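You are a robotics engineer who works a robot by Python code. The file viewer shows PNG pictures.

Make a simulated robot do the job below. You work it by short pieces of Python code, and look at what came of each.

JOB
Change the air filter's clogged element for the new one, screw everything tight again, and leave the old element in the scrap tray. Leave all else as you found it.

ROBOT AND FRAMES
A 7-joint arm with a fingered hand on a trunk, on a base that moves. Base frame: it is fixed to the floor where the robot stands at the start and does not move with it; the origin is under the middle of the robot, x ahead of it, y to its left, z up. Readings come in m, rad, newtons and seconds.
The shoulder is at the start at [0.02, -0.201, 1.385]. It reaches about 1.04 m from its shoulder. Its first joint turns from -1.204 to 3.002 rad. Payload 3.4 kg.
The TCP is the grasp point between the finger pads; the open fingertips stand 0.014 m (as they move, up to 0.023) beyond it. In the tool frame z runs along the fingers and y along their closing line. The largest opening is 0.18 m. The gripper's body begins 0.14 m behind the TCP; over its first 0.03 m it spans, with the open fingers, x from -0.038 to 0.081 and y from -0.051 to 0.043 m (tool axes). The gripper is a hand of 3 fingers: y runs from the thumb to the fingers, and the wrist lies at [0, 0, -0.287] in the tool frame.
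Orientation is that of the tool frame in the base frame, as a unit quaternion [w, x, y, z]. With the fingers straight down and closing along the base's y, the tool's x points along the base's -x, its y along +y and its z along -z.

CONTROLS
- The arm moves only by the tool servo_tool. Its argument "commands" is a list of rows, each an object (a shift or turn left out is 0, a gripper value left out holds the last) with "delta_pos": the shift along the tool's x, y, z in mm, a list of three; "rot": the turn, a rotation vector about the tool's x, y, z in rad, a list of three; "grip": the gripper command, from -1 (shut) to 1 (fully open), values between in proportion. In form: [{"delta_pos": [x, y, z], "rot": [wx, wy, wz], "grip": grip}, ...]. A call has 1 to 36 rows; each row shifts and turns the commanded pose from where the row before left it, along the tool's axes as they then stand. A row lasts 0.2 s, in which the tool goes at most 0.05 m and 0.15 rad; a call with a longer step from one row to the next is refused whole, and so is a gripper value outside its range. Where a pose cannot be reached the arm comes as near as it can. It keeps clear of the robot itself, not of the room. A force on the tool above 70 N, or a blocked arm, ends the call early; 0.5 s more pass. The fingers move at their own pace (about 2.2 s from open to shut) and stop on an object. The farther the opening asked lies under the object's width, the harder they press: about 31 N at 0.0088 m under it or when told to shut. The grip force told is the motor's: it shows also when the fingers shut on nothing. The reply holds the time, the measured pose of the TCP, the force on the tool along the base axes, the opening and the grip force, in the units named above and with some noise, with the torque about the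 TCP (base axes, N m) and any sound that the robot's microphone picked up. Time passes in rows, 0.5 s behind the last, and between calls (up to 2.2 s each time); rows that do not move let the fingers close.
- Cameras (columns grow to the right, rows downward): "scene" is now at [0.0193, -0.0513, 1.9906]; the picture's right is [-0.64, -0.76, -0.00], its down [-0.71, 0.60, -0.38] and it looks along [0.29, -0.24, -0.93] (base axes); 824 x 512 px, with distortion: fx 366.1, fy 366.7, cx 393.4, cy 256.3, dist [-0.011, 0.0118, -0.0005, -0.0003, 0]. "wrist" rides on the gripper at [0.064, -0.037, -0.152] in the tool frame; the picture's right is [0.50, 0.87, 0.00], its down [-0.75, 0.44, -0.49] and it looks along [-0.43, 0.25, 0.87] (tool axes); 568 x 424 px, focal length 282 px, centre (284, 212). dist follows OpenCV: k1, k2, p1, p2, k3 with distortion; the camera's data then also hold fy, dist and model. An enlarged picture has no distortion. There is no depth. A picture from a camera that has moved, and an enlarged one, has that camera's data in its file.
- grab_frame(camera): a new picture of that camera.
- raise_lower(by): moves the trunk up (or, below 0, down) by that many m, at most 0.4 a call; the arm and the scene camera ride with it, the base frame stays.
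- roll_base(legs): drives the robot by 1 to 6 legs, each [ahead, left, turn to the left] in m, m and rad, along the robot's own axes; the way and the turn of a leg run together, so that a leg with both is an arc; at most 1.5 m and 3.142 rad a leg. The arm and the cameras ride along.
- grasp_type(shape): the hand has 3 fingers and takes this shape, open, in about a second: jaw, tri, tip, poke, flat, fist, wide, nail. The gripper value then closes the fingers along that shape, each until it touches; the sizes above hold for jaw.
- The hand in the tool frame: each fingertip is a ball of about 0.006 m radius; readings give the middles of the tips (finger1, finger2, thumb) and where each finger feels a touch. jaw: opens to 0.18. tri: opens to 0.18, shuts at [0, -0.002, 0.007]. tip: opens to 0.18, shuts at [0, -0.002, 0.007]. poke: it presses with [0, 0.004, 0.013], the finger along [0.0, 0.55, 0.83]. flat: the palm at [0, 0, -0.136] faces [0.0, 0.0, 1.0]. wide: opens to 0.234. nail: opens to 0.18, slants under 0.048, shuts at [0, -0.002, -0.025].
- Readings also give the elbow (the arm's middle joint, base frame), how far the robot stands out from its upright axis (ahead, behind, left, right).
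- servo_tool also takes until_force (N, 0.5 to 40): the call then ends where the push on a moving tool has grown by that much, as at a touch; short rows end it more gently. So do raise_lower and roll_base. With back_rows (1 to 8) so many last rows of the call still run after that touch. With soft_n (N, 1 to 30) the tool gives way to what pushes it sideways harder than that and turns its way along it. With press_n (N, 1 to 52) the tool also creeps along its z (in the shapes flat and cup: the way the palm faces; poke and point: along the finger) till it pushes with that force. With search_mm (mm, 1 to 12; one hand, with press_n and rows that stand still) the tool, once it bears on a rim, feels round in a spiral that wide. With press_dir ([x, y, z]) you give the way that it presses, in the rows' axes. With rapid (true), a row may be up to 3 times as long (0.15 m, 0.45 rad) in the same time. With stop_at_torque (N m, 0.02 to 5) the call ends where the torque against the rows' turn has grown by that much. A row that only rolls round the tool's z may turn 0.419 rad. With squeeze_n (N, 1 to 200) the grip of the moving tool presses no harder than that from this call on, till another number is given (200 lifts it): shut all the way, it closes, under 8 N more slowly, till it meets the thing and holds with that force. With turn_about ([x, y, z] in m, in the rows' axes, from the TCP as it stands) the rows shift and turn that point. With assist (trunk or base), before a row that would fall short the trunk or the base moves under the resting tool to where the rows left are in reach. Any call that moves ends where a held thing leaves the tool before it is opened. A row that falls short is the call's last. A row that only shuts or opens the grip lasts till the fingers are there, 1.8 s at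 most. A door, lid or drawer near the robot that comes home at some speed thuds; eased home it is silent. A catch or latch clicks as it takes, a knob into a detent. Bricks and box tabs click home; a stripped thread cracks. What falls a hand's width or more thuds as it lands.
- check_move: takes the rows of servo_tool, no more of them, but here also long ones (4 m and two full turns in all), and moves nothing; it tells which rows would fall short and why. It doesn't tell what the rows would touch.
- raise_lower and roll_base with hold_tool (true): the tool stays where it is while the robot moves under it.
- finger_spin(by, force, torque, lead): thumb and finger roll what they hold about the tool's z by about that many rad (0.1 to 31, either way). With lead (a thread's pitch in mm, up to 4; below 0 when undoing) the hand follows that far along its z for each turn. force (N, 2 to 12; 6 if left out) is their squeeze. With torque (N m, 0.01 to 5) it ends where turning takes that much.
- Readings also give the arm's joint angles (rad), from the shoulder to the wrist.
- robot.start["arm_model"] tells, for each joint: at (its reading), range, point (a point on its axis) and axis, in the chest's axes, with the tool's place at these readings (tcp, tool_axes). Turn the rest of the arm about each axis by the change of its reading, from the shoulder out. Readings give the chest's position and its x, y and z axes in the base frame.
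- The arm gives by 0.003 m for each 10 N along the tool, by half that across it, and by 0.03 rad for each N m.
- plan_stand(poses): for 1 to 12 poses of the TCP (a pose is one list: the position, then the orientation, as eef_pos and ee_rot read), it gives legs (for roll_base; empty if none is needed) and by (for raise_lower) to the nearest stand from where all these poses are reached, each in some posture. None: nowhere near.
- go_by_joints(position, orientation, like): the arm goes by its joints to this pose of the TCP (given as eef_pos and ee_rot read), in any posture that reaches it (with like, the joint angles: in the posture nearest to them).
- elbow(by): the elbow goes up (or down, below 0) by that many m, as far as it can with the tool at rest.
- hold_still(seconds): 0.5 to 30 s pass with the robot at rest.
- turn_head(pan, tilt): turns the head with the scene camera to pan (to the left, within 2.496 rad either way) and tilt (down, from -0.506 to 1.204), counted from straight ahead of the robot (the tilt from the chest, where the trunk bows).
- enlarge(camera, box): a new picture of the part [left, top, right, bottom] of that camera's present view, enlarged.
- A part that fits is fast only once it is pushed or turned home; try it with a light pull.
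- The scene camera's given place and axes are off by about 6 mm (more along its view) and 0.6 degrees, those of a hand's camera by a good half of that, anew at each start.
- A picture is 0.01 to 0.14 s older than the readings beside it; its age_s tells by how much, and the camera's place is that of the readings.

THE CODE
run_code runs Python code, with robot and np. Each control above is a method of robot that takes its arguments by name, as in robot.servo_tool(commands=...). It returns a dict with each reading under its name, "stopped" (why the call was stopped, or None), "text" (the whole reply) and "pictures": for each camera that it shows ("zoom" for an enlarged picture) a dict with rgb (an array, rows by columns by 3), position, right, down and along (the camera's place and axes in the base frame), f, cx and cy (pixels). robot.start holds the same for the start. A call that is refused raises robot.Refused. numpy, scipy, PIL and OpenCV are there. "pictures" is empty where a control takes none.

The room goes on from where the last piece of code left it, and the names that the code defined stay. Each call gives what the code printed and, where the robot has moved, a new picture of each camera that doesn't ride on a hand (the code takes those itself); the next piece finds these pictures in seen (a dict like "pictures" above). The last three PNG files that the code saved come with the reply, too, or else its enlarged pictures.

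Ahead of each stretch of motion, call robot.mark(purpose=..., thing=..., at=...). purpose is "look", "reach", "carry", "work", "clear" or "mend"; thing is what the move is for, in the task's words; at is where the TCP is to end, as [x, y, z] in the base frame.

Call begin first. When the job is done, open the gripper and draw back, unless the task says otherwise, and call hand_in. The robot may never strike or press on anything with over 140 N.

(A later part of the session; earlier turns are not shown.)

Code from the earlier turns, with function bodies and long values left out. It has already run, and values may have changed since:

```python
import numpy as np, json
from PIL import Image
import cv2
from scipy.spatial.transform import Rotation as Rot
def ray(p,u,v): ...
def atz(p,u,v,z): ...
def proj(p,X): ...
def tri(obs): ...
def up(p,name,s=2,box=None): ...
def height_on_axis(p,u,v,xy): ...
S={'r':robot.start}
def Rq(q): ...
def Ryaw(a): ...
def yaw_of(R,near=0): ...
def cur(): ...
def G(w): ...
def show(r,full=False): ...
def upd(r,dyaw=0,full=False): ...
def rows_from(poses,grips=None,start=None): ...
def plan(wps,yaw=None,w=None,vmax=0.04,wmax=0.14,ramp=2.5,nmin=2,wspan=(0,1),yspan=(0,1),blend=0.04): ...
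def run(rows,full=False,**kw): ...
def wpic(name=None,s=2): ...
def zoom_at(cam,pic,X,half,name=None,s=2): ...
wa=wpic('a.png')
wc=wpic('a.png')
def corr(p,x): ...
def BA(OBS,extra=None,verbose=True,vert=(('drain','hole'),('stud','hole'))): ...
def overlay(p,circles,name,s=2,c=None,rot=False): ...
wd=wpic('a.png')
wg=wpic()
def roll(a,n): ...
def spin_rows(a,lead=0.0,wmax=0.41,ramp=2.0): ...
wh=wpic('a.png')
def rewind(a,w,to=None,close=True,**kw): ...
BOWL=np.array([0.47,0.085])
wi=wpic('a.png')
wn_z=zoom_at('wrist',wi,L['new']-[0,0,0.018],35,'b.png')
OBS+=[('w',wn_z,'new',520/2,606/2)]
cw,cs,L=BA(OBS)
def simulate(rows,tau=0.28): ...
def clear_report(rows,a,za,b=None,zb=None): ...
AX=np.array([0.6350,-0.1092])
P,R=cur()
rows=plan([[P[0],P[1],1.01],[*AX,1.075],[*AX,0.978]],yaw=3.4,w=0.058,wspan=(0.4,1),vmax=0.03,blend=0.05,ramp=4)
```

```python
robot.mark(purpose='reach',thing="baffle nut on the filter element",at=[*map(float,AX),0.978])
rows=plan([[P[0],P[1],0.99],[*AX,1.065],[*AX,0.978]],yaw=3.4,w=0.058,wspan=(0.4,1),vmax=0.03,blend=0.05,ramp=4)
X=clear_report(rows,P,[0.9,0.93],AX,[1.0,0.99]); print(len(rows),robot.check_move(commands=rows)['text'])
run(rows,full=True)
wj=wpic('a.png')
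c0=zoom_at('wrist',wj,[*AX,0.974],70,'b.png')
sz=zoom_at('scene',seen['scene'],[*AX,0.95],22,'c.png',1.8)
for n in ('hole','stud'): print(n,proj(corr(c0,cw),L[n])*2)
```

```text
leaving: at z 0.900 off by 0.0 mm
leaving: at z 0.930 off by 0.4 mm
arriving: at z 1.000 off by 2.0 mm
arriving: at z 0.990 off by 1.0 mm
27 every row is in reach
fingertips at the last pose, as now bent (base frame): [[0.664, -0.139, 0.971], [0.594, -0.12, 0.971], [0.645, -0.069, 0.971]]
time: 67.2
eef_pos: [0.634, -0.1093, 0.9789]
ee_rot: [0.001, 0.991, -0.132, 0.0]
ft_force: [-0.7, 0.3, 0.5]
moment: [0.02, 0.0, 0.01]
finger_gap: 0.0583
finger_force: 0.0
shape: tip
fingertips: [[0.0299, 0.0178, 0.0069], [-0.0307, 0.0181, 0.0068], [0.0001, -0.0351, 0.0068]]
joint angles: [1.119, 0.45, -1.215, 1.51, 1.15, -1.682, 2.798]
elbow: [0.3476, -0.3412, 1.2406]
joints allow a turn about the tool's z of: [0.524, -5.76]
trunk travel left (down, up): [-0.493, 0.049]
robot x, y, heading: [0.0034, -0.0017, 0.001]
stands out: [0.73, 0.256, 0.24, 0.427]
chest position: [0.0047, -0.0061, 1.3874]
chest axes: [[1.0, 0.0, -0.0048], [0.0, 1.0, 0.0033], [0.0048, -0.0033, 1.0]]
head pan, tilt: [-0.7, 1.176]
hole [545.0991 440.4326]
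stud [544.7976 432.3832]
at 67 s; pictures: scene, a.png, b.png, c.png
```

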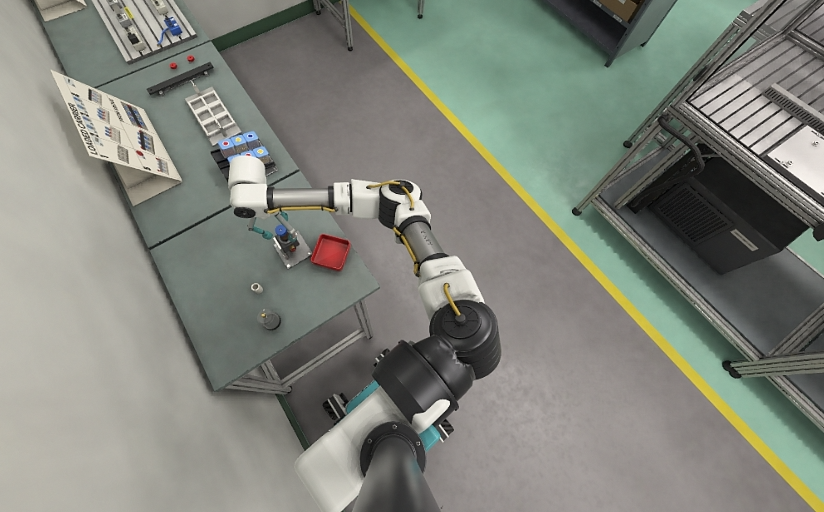

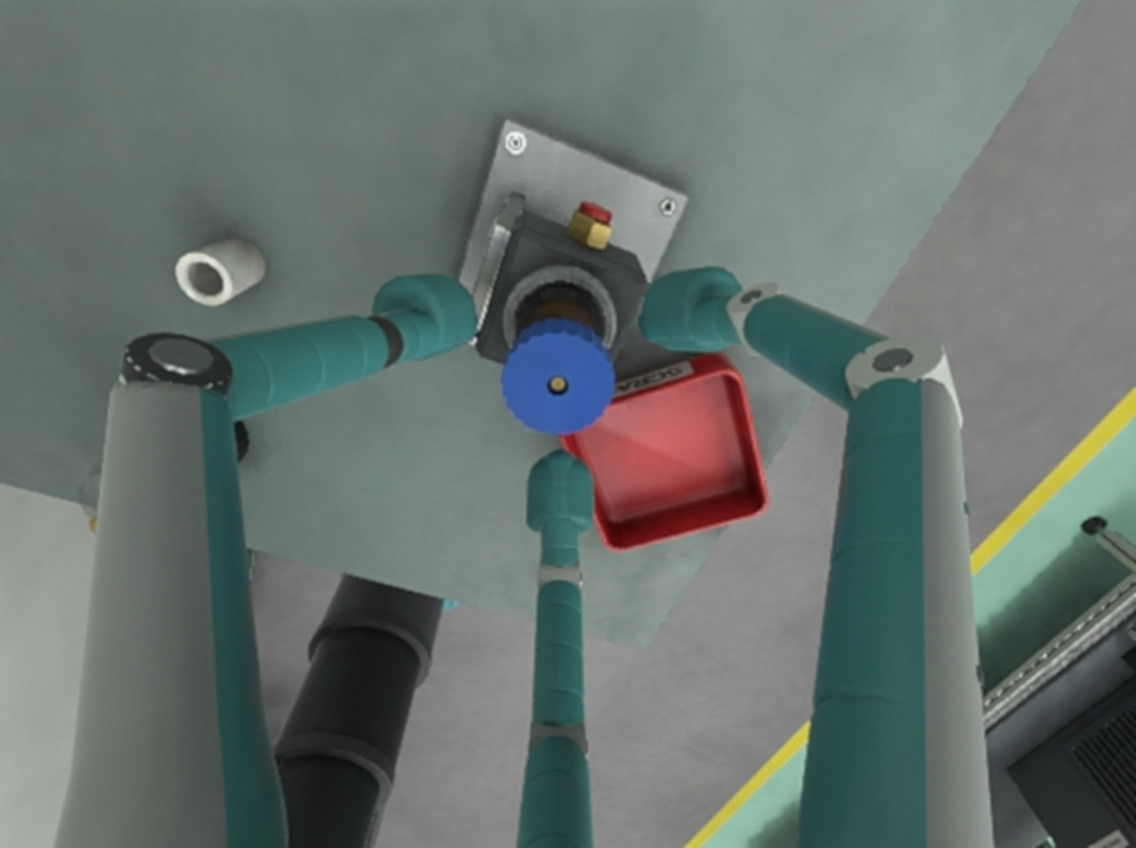

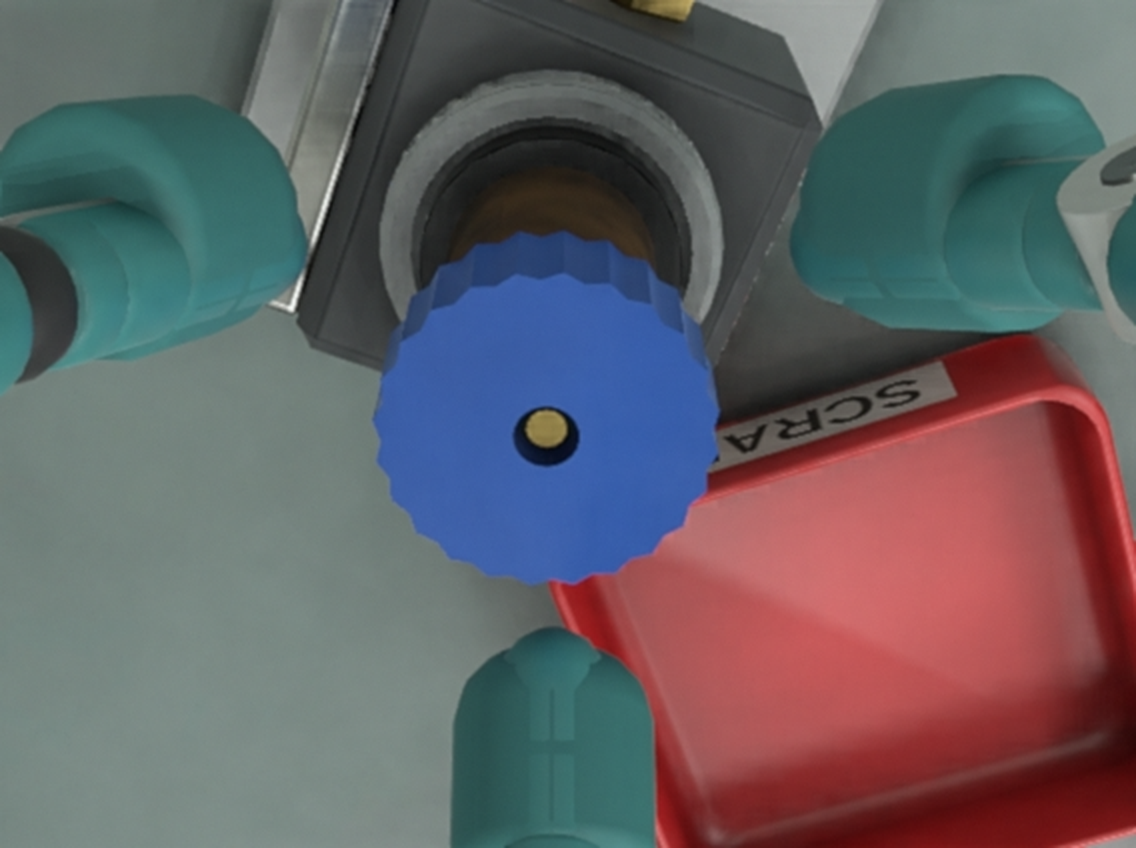

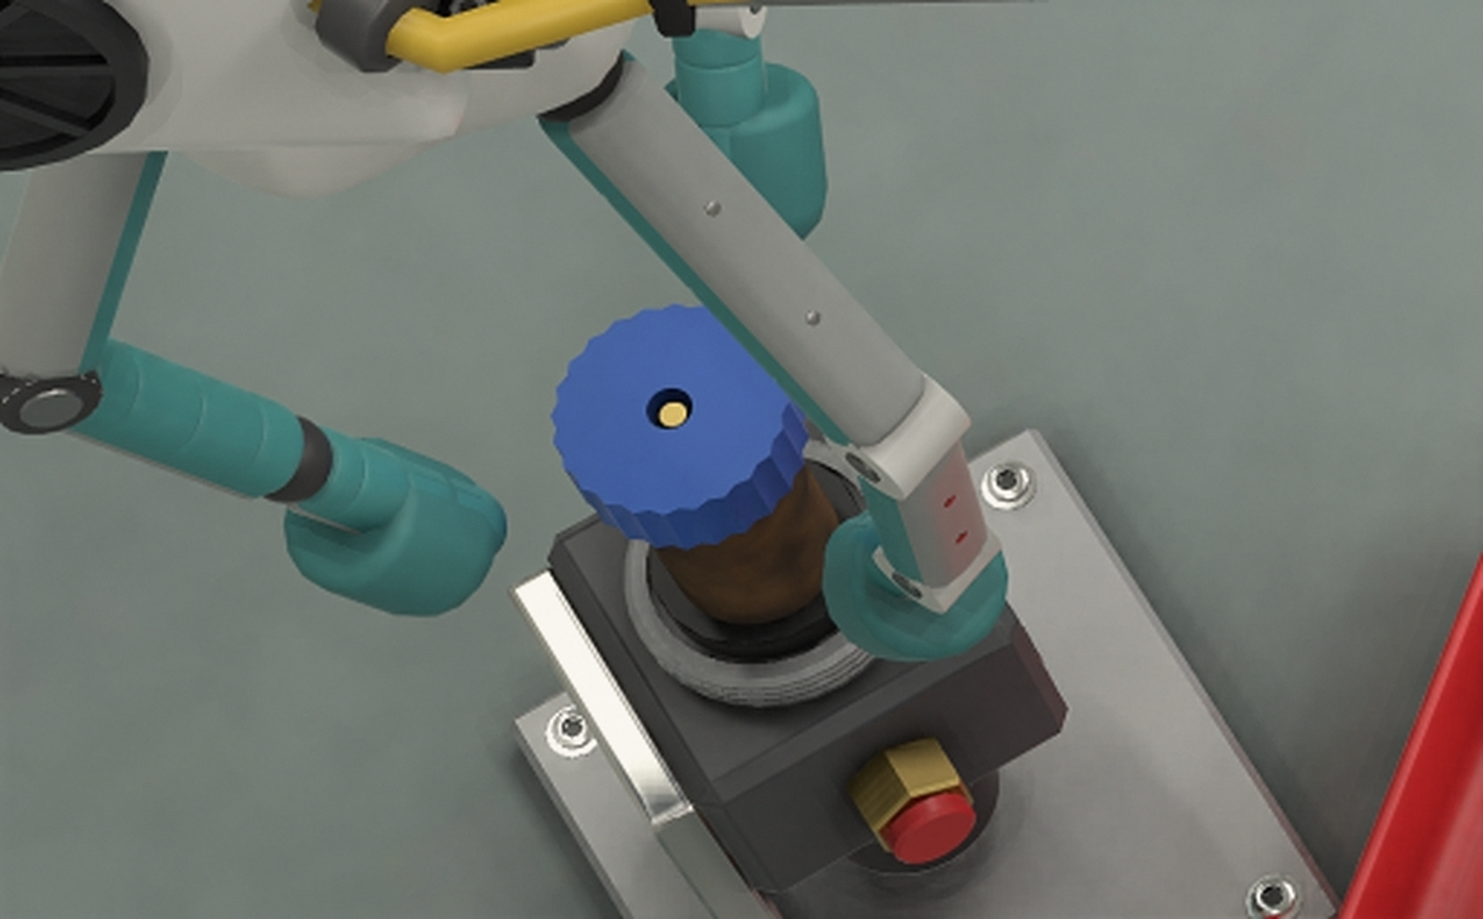

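```python
def tips_overlay(p,r,name,s=2,c=None,circles=()):
    q=corr(p,c); im=np.ascontiguousarray(cv2.resize(p['rgb'],None,fx=s,fy=s,interpolation=cv2.INTER_CUBIC))
    P,R=np.array(r['eef_pos']),Rq(r['ee_rot'])
    for t in r['fingertips']:
        X=P+R.apply(t); d=X-q['position']; d/=np.linalg.norm(d); a=np.cross(d,q['right']); a/=np.linalg.norm(a); b=np.cross(d,a)
        print('tip',X,proj(q,X)*s)
        for t_ in np.linspace(0,2*np.pi,32):
            u,v=proj(q,X+0.006*(a*np.cos(t_)+b*np.sin(t_)))*s; cv2.circle(im,(int(round(u)),int(round(v))),1,(255,255,0),-1)
    for (x,y,zz,rr) in circles:
        for a in np.linspace(0,2*np.pi,48,endpoint=False):
            u,v=proj(q,[x+rr*np.cos(a),y+rr*np.sin(a),zz])*s; cv2.circle(im,(int(round(u)),int(round(v))),1,(255,0,0),-1)
    Image.fromarray(im).save(name)
OBS+=[('w',c0,'hole',546/2,436/2),('w',c0,'stud',546/2,428/2)]
cw,cs,L=BA(OBS)
h=L['hole']
cir=[(h[0],h[1],h[2],0.017),(h[0],h[1],h[2]-0.012,0.017),(h[0],h[1],h[2]-0.047,0.013),(h[0],h[1],h[2]-0.052,0.0225)]
tips_overlay(c0,S['r'],'a.png',2,cw,cir); tips_overlay(sz,S['r'],'b.png',1.8,cs,cir)
```

```text
cost 23.507173549080687 cw [ 0.0027 -0.0017 -0.0015 -0.0061  0.0026  0.0029] +- [0.0005 0.0014 0.0024 0.0017 0.0014 0.0018] cs [ 0.0008  0.0059 -0.0012  0.0052  0.0049  0.0007]
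drain [ 0.6346 -0.1097  1.0099] [0.0004 0.0004 0.0028]
hole [ 0.6346 -0.1096  0.974 ] [0.0004 0.0004 0.0028]
new [0.5881 0.0614 0.85  ] [0.0005 0.0004 0.0029]
s1 [ 0.6761 -0.1552  0.8238] [0.0004 0.0004 0.003 ]
s2 [ 0.685  -0.0736  0.824 ] [0.0005 0.0004 0.0031]
s3 [ 0.5935 -0.0638  0.8234] [0.0005 0.0004 0.003 ]
stud [ 0.6345 -0.1096  0.9721] [0.0004 0.0004 0.0028]
tc [ 0.3381 -0.2575  0.8091] [0.0009 0.0009 0.0034]
tip [ 0.6582 -0.1343  0.972 ] [853.0578 275.6865]
tip [ 0.5996 -0.1187  0.9721] [548.3844 721.3831]
tip [ 0.6433 -0.0755  0.972 ] [225.1331 270.8835]
tip [ 0.6582 -0.1343  0.972 ] [724.4337 210.2147]
tip [ 0.5996 -0.1187  0.9721] [857.4489 538.1402]
tip [ 0.6433 -0.0755  0.972 ] [447.4824 505.3686]
at 67 s; pictures: a.png, b.png
```

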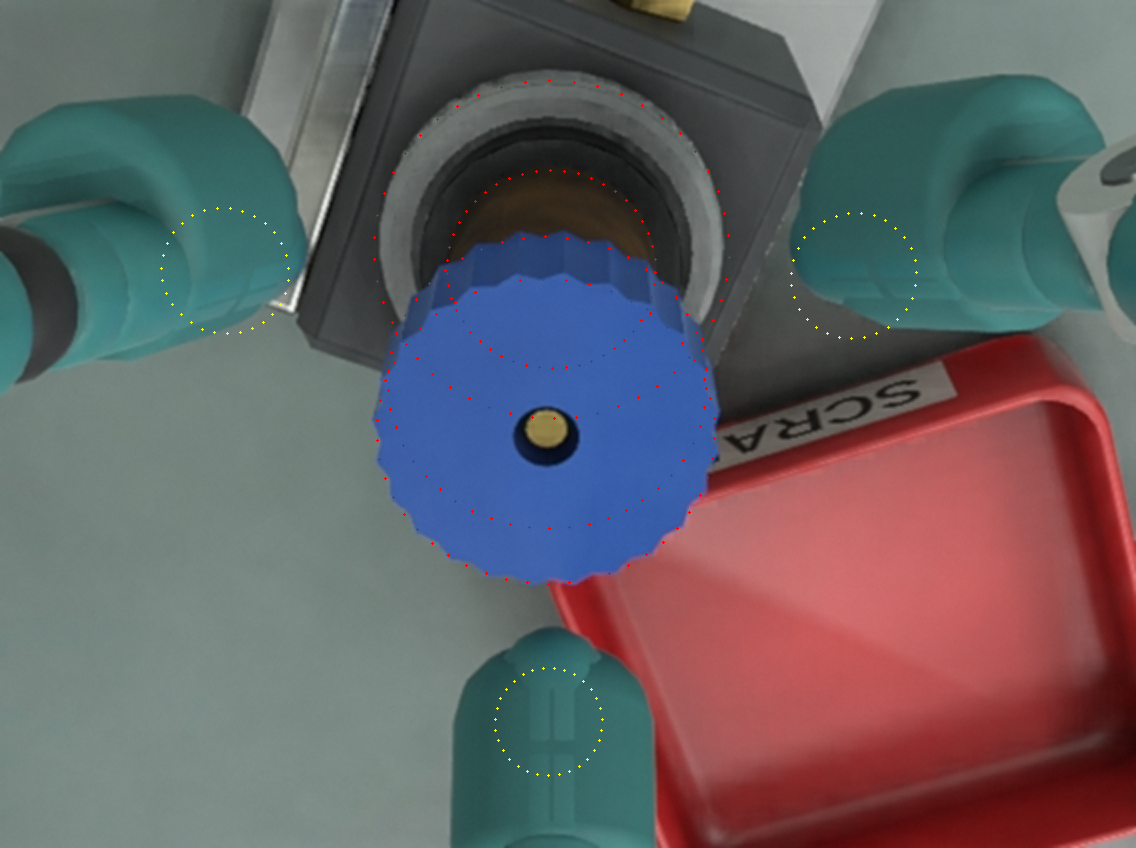

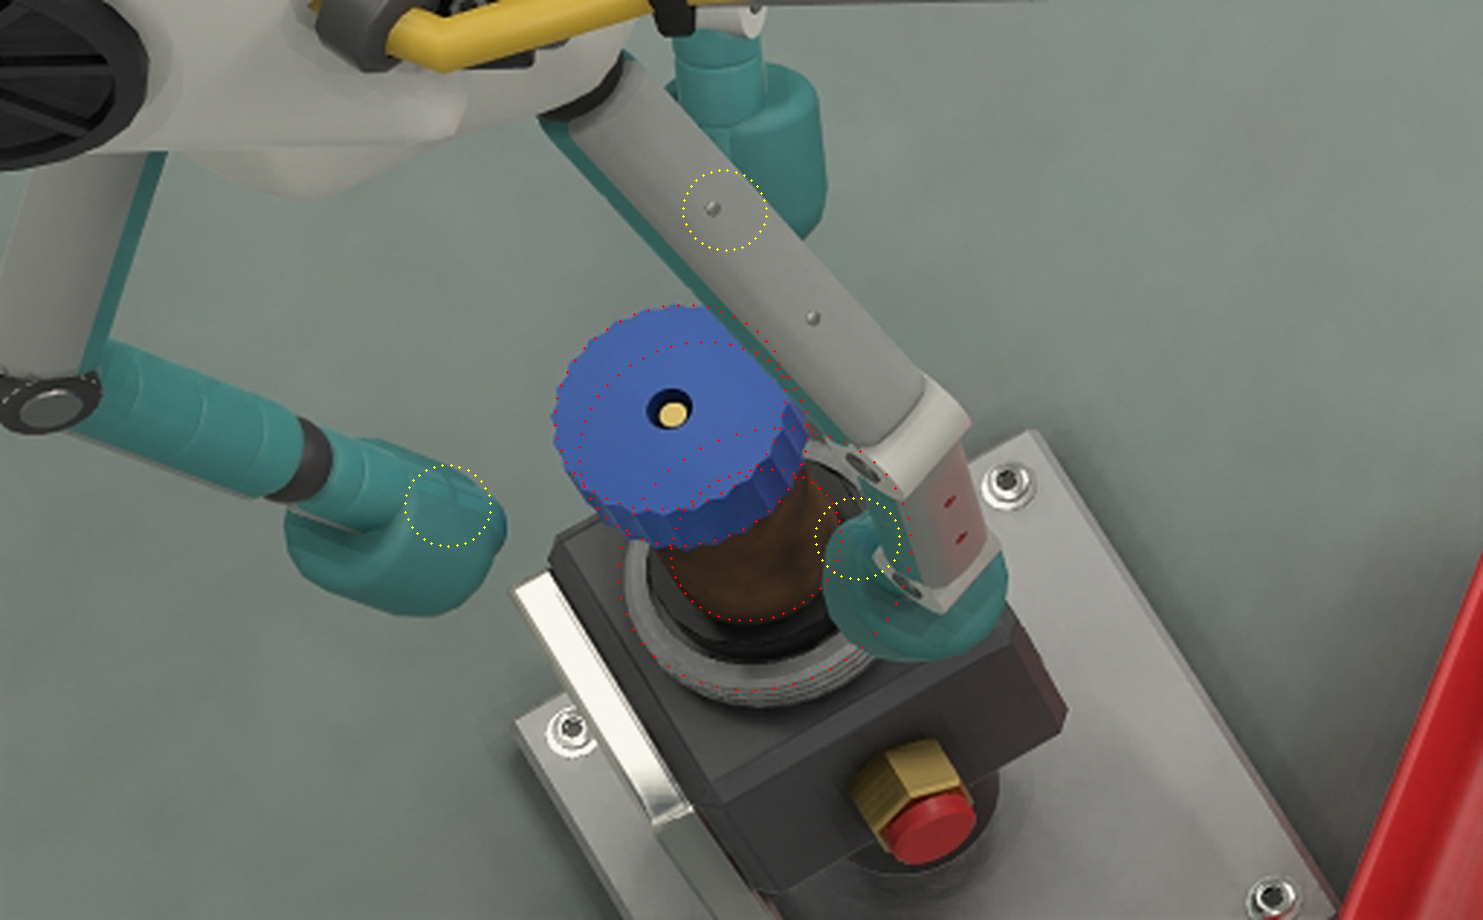

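```python
t2=robot.enlarge(camera='wrist',box=[250,212,314,260])['pictures']['zoom']; up(t2,'a.png',1.5)
t13=robot.enlarge(camera='wrist',box=[210,130,350,200])['pictures']['zoom']; up(t13,'b.png',2.5,box=(0,60,568,360))
ts=zoom_at('scene',seen['scene'],[0.655,-0.068,0.972],7,'c.png',1.5)
print(t2['f'],t13['f'],ts['f'],t13['rgb'].shape)
```

```text
2494.1 1145.6 5619.4 (424, 568, 3)
at 67 s; pictures: a.png, b.png, c.png
```

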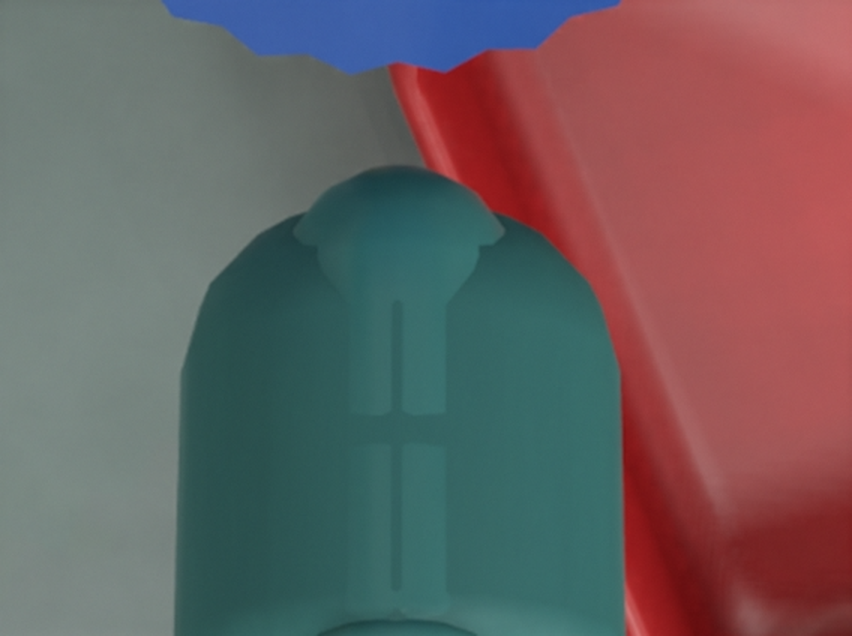

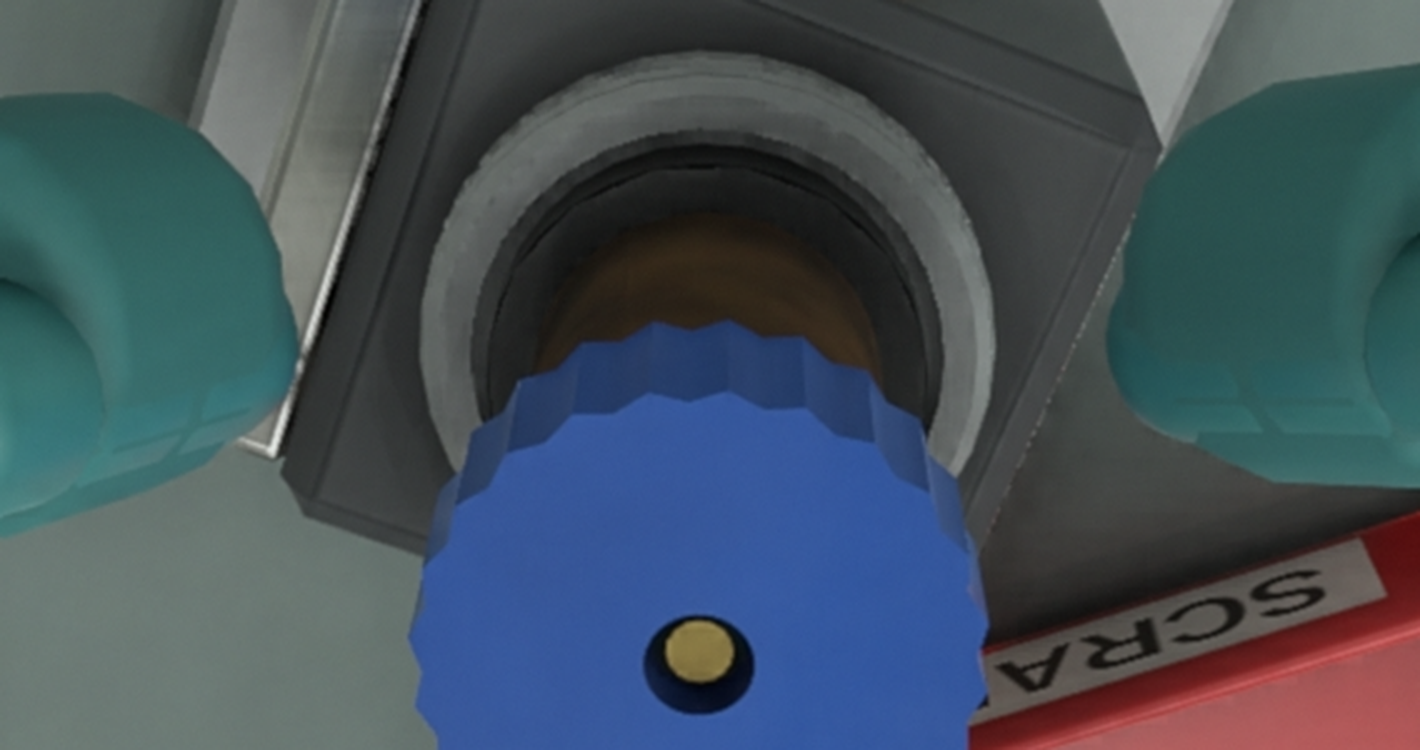

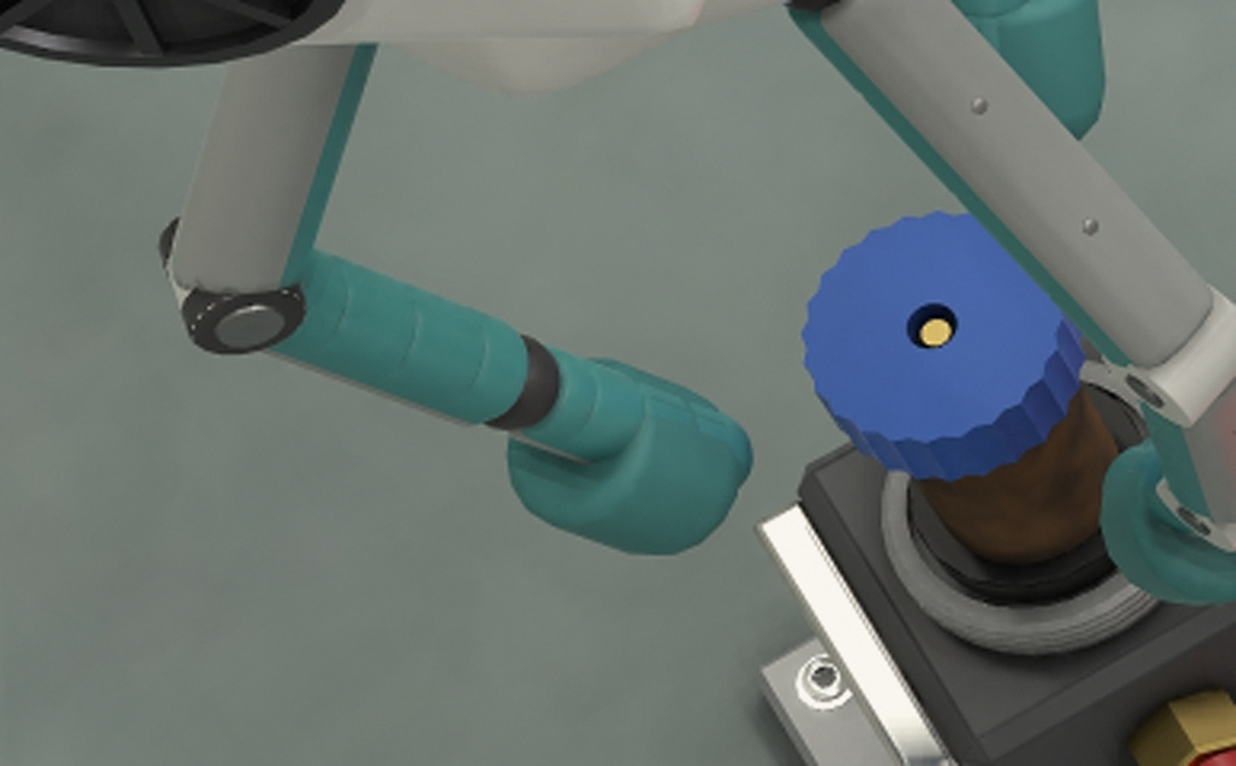

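```python
rr=S['r']; Pb,Rb=np.array(rr['eef_pos']),Rq(rr['ee_rot']); TB=[Pb+Rb.apply(t) for t in rr['fingertips']]
BALLS=[('w',t13,TB[0],1213/2.5,338/2.5+60),('w',t2,TB[1],399.5/1.5,280/1.5),('w',t13,TB[2],194/2.5,342/2.5+60),('s',ts,TB[2],709/1.5,457/1.5)]
def extra(cw,cs,L):
    out=[]
    for c,p,X,u,v in BALLS:
        o,d=ray(corr(p,cw if c=='w' else cs),u,v); out+=list(np.cross(X-o,d)/0.0006)
    return out
cw,cs,L=BA(OBS,extra)
print(np.round(extra(cw,cs,L),1))
h=L['hole']
cir=[(h[0],h[1],h[2],0.017),(h[0],h[1],h[2]-0.012,0.017),(h[0],h[1],h[2]-0.047,0.013),(h[0],h[1],h[2]-0.052,0.0225)]
tips_overlay(c0,S['r'],'a.png',2,cw,cir)
for p in (wa,wc,wd,wg,wh,wi,wj):
    P,R=p['tcp']; print(R.inv().apply(p['position']-P))
```

```text
cost 34.51445018715207 cw [ 0.0021  0.0021 -0.0075 -0.0066  0.0037  0.0015] +- [0.0004 0.0005 0.0009 0.0017 0.0012 0.0016] cs [ 0.0003  0.0033 -0.0054  0.0058  0.0042 -0.0004]
drain [ 0.6343 -0.1094  1.0173] [0.0003 0.0003 0.0009]
hole [ 0.6343 -0.1094  0.9815] [0.0003 0.0003 0.0009]
new [0.5876 0.0612 0.8579] [0.0005 0.0004 0.001 ]
s1 [ 0.6758 -0.1549  0.8317] [0.0004 0.0004 0.0012]
s2 [ 0.6845 -0.0735  0.8319] [0.0004 0.0004 0.0013]
s3 [ 0.5932 -0.0638  0.8312] [0.0005 0.0004 0.0012]
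stud [ 0.6342 -0.1093  0.9796] [0.0003 0.0003 0.0009]
tc [ 0.3387 -0.2575  0.8168] [0.0009 0.0009 0.002 ]
[-0.6 -1.1  0.4  0.1 -0.6  0.1 -0.5  0.3  0.2 -0.1  0.2 -0.1]
tip [ 0.6582 -0.1343  0.972 ] [847.6944 247.0045]
tip [ 0.5996 -0.1187  0.9721] [552.2952 682.3602]
tip [ 0.6433 -0.0755  0.972 ] [241.8793 241.3811]
[ 0.0632 -0.0359 -0.1496]
[ 0.0645 -0.0363 -0.1499]
[ 0.0642 -0.0378 -0.1514]
[ 0.0621 -0.0382 -0.1506]
[ 0.0628 -0.037  -0.1523]
[ 0.0641 -0.0363 -0.1503]
[ 0.0648 -0.036  -0.1496]
at 67 s; pictures: a.png
```

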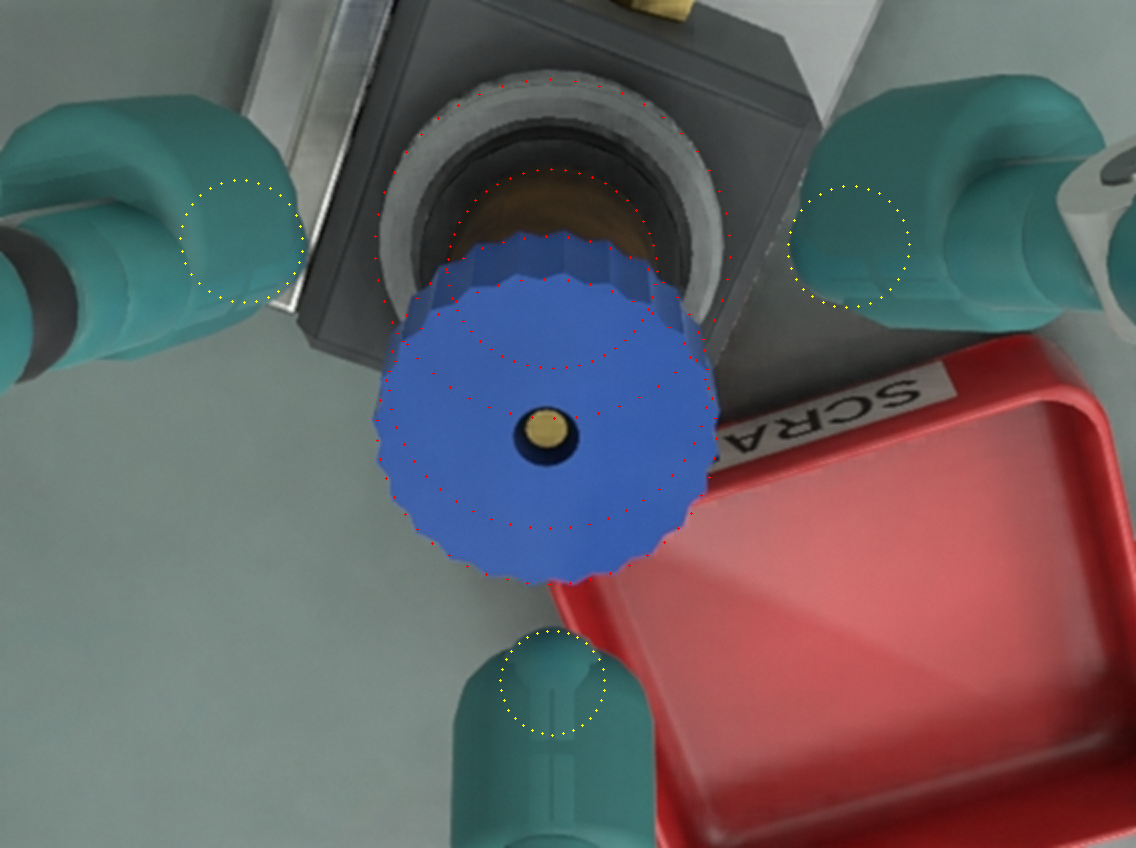

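```python
robot.mark(purpose='work',thing="baffle nut on the filter element",at=[*map(float,AX),0.9835])
P,R=cur()
rows=rows_from([(P+[0.0004,0,0.005],R)])+[{'grip':-1},{},{}]
run(rows)
c1=zoom_at('wrist',wj,[*AX,0.974],70,'a.png')
run(roll(-0.15,3)+[{},{}],stop_at_torque=1.0)
c2=zoom_at('wrist',wj,[*AX,0.974],70,'b.png')
```

```text
t 69.5 pos [0.6347, -0.1095, 0.9827] yaw 3.406 zax [-0.0003 -0.002 ] F [1.5, 0.0, 1.4] M [-0.07, -0.04, -0.01] gap 0.0319 gf 21.7 q7 2.8 stop None
   > mean force: [1.04, 0.7, -0.09]
   > touch: [[0.0154, 0.0093, 0.0069], [-0.0165, 0.0093, 0.0077], [-0.0001, -0.0164, 0.0052]]
   > joints allow a turn about the tool's z of: [0.524, -5.76]
t 70.6 pos [0.6346, -0.1091, 0.9826] yaw 3.258 zax [-0.0001 -0.002 ] F [1.9, 2.9, 0.3] M [-0.06, 0.0, -0.03] gap 0.032 gf 31.4 q7 2.656 stop None
   > mean force: [1.77, 1.73, 0.33]
   > touch: [[0.015, 0.0096, 0.0068], [-0.016, 0.0089, 0.0062], [0.0002, -0.016, 0.0053]]
   > joints allow a turn about the tool's z of: [0.349, -5.585]
at 71 s; pictures: scene, a.png, b.png
```

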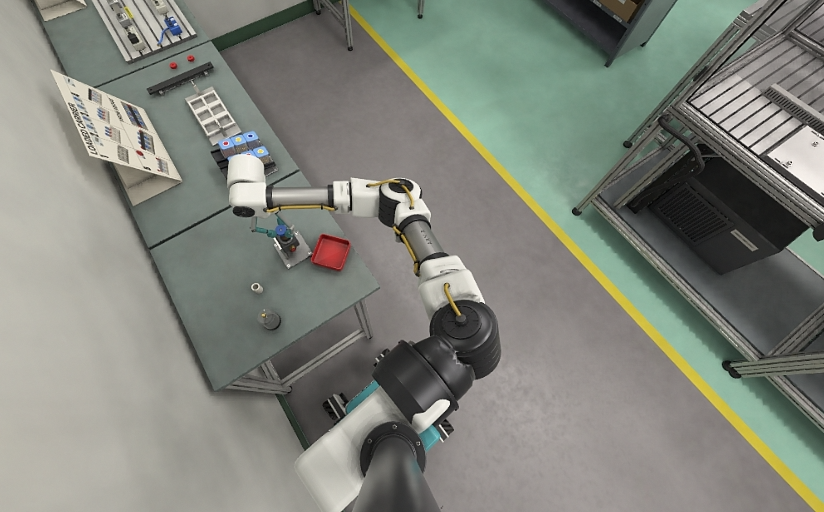

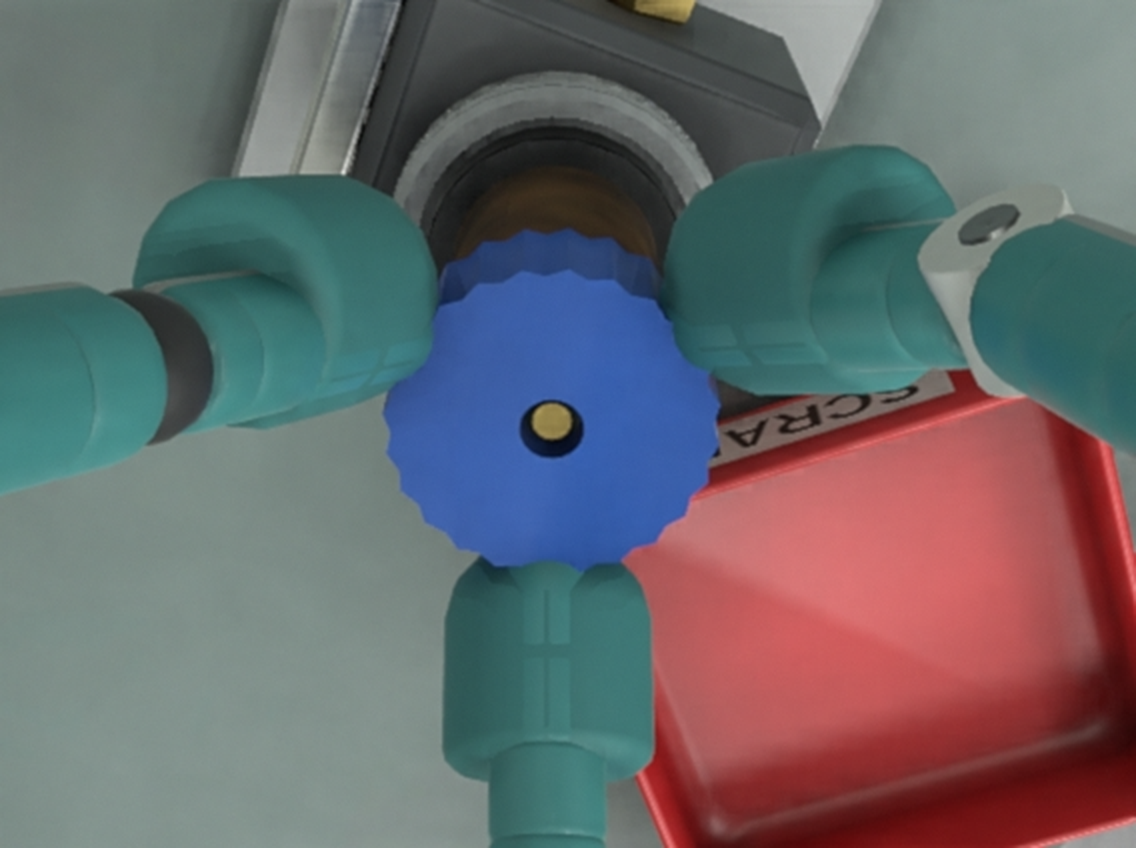

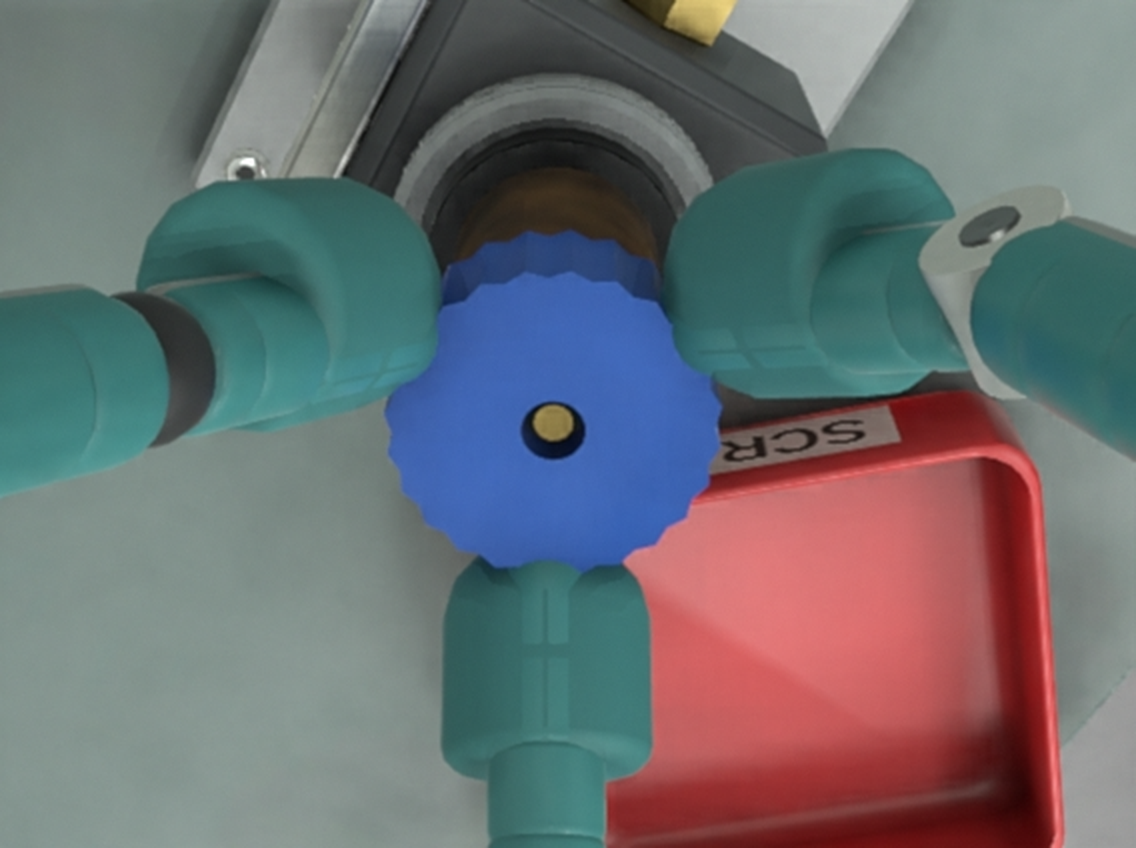

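```python
run(spin_rows(-5.4,1.0),stop_at_torque=0.6)
c3=zoom_at('wrist',wj,[*AX,0.974],70,'a.png')
run([{'delta_pos':[0,0,-1.5]}]*2,until_force=4)
c4=zoom_at('wrist',wj,[*AX,0.974],70,'b.png')
```

```text
t 74.4 pos [0.635, -0.1098, 0.9835] yaw -2.149 zax [0.0019 0.0035] F [3.1, -0.4, -0.3] M [-0.08, 0.02, 0.01] gap 0.032 gf 30.8 q7 -2.677 stop None
   > touch: [[0.0152, 0.0089, 0.0073], [-0.0164, 0.0103, 0.0058], [0.0005, -0.0164, 0.0062]]
   > joints allow a turn about the tool's z of: [5.76, -0.175]
t 75.6 pos [0.635, -0.1096, 0.9835] yaw -2.149 zax [-0.0018  0.001 ] F [3.9, -0.9, -0.1] M [-0.03, 0.04, -0.02] gap 0.032 gf 31.1 q7 -2.677 stop stopped in row 2: the force on the tool changed by as much as was asked; the commanded pose now lies on the row's line, as far along as the tool got
   > touch: [[0.0148, 0.0091, 0.0068], [-0.0161, 0.0102, 0.0061], [0.0003, -0.0159, 0.0061]]
   > joints allow a turn about the tool's z of: [5.76, -0.175]
   > stopped in row 2: the force on the tool changed by as much as was asked; the commanded pose now lies on the row's line, as far along as the tool got
at 76 s; pictures: scene, a.png, b.png
```

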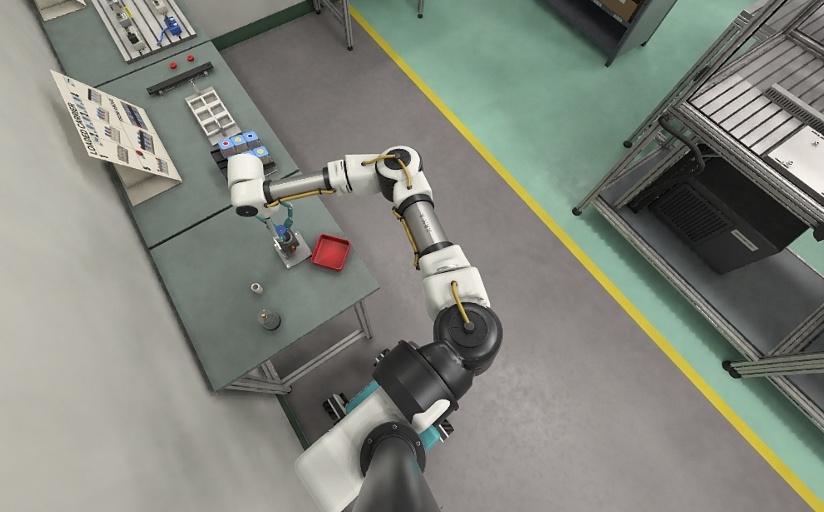

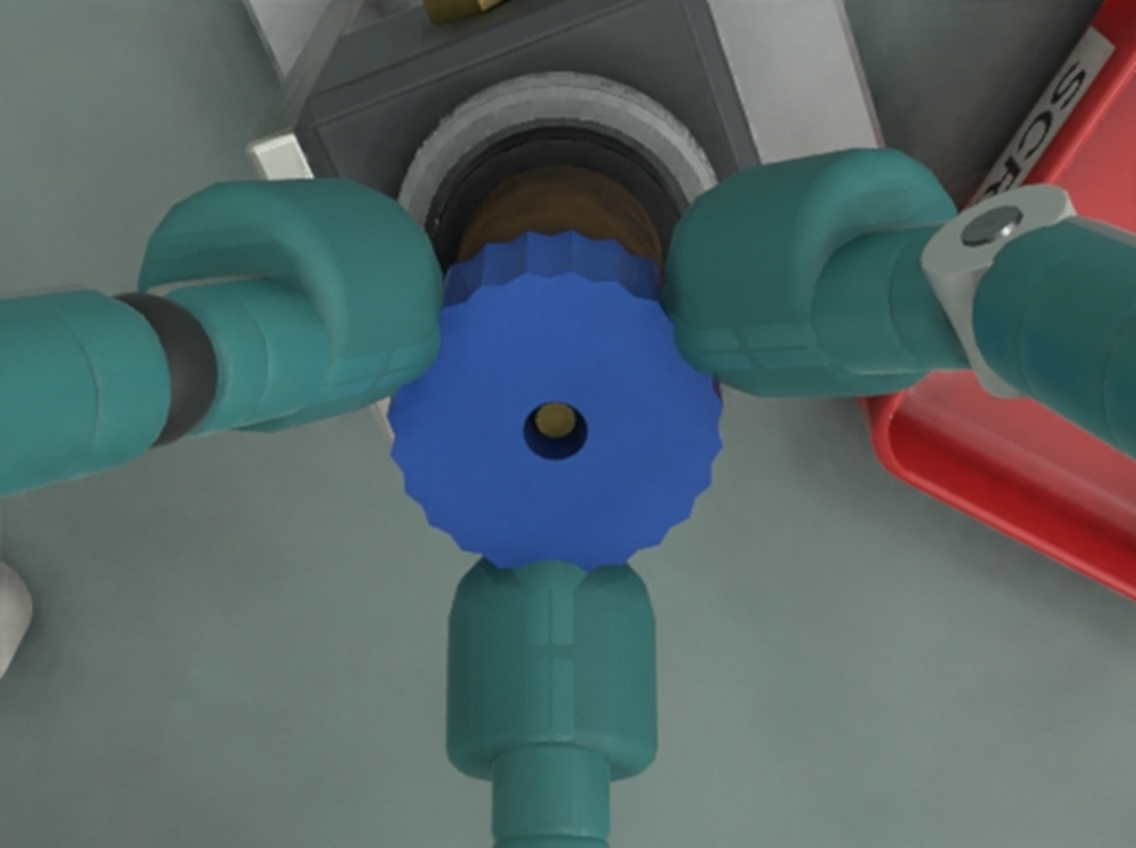

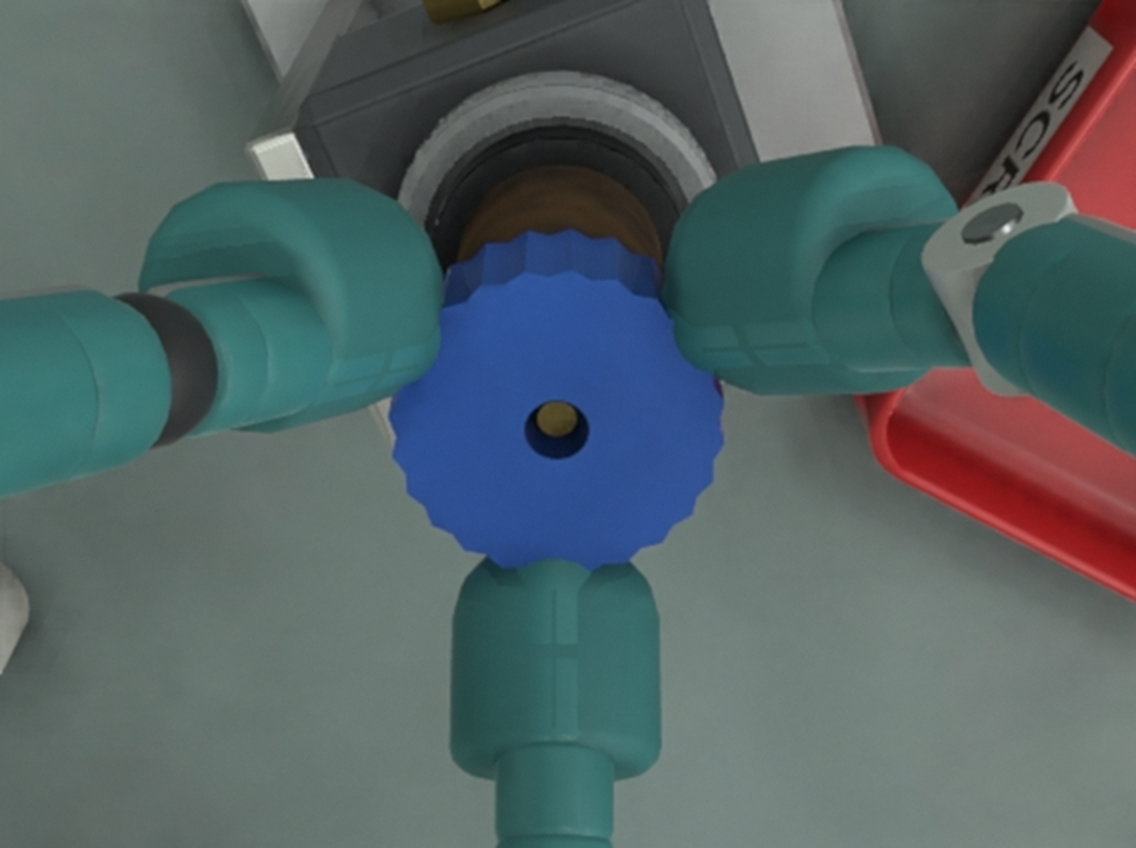

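```python
def undo_stroke(w,lead,to=None,a=5.55,tq=0.6,pic=None):
    rewind(a,w,to=to)
    p1=zoom_at('wrist',wj,[*AX,0.974],70)
    run(spin_rows(-a,lead),stop_at_torque=tq)
    p2=zoom_at('wrist',wj,[*AX,0.974],70); za=S['r']['eef_pos'][2]
    r=run([{'delta_pos':[0,0,-1.75]}]*2,until_force=4)
    p3=zoom_at('wrist',wj,[*AX,0.974],70,pic)
    free=r['stopped'] is None and r['eef_pos'][2]-za>0.0018
    print('free' if free else 'still on'); return free,(p1,p2,p3)
P,R=cur(); NUT=[]
free,pp=undo_stroke(0.047,1.0,to=P+[0.0008,0.0003,0],pic='a.png'); NUT.append(pp)
if not free and S['r']['finger_gap']>0.03:
    free,pp=undo_stroke(0.047,1.0,pic='b.png'); NUT.append(pp)
```

```text
t 82.0 pos [0.6361, -0.1088, 0.9834] yaw 3.406 zax [ 0.002  -0.0003] F [1.2, 1.9, 0.2] M [-0.06, 0.02, 0.02] gap 0.0322 gf 31.3 q7 2.796 stop None
   > mean force: [0.36, 0.6, 0.06]
   > touch: [[0.0148, 0.0087, 0.0058], [-0.0156, 0.0097, 0.0062], [-0.0003, -0.0159, 0.0057]]
   > joints allow a turn about the tool's z of: [0.524, -5.76]
t 85.9 pos [0.637, -0.1089, 0.9851] yaw -2.147 zax [0. 0.] F [1.9, -2.0, -1.5] M [-0.01, 0.02, 0.01] gap 0.0323 gf 30.5 q7 -2.683 stop None
   > touch: [[0.0142, 0.009, 0.0063], [-0.0163, 0.0101, 0.0058], [0.0, -0.0143, 0.0064]]
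   > joints allow a turn about the tool's z of: [5.76, -0.175]
t 87.1 pos [0.6369, -0.1089, 0.9852] yaw -2.144 zax [-0.0008  0.0027] F [1.5, -0.8, 0.6] M [-0.06, 0.04, 0.02] gap 0.0322 gf 31.3 q7 -2.677 stop stopped in row 2: the force on the tool changed by as much as was asked; the commanded pose now lies on the row's line, as far along as the tool got
   > touch: [[0.0151, 0.0092, 0.0056], [-0.0167, 0.0101, 0.0059], [0.0001, -0.015, 0.006]]
   > joints allow a turn about the tool's z of: [5.76, -0.175]
   > stopped in row 2: the force on the tool changed by as much as was asked; the commanded pose now lies on the row's line, as far along as the tool got
still on
t 93.6 pos [0.6351, -0.1073, 0.9845] yaw 3.400 zax [0.0003 0.002 ] F [1.6, 2.8, 0.8] M [-0.02, 0.03, 0.03] gap 0.0325 gf 27.6 q7 2.793 stop None
   > mean force: [0.15, 0.72, 0.12]
   > touch: [[0.0144, 0.0088, 0.0059], [-0.0162, 0.0087, 0.0062], [-0.0009, -0.0165, 0.0058]]
   > joints allow a turn about the tool's z of: [0.524, -5.76]
t 97.4 pos [0.6363, -0.1088, 0.9861] yaw -2.149 zax [-0.0019 -0.0035] F [2.6, 0.7, -1.2] M [-0.01, 0.0, 0.0] gap 0.0327 gf 30.8 q7 -2.681 stop None
   > touch: [[0.0145, 0.0099, 0.0064], [-0.0159, 0.0101, 0.006], [0.0006, -0.0154, 0.0045]]
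   > joints allow a turn about the tool's z of: [5.76, -0.175]
t 98.0 pos [0.6363, -0.1088, 0.9863] yaw -2.152 zax [-0.0009 -0.0018] F [2.5, 0.8, -3.5] M [-0.04, 0.04, -0.02] gap 0.0327 gf 31.4 q7 -2.683 stop None
   > touch: [[0.0158, 0.0103, 0.0056], [-0.0161, 0.0102, 0.0065], [0.0, -0.015, 0.0054]]
   > joints allow a turn about the tool's z of: [5.76, -0.175]
still on
at 98 s; pictures: scene, a.png, b.png
```

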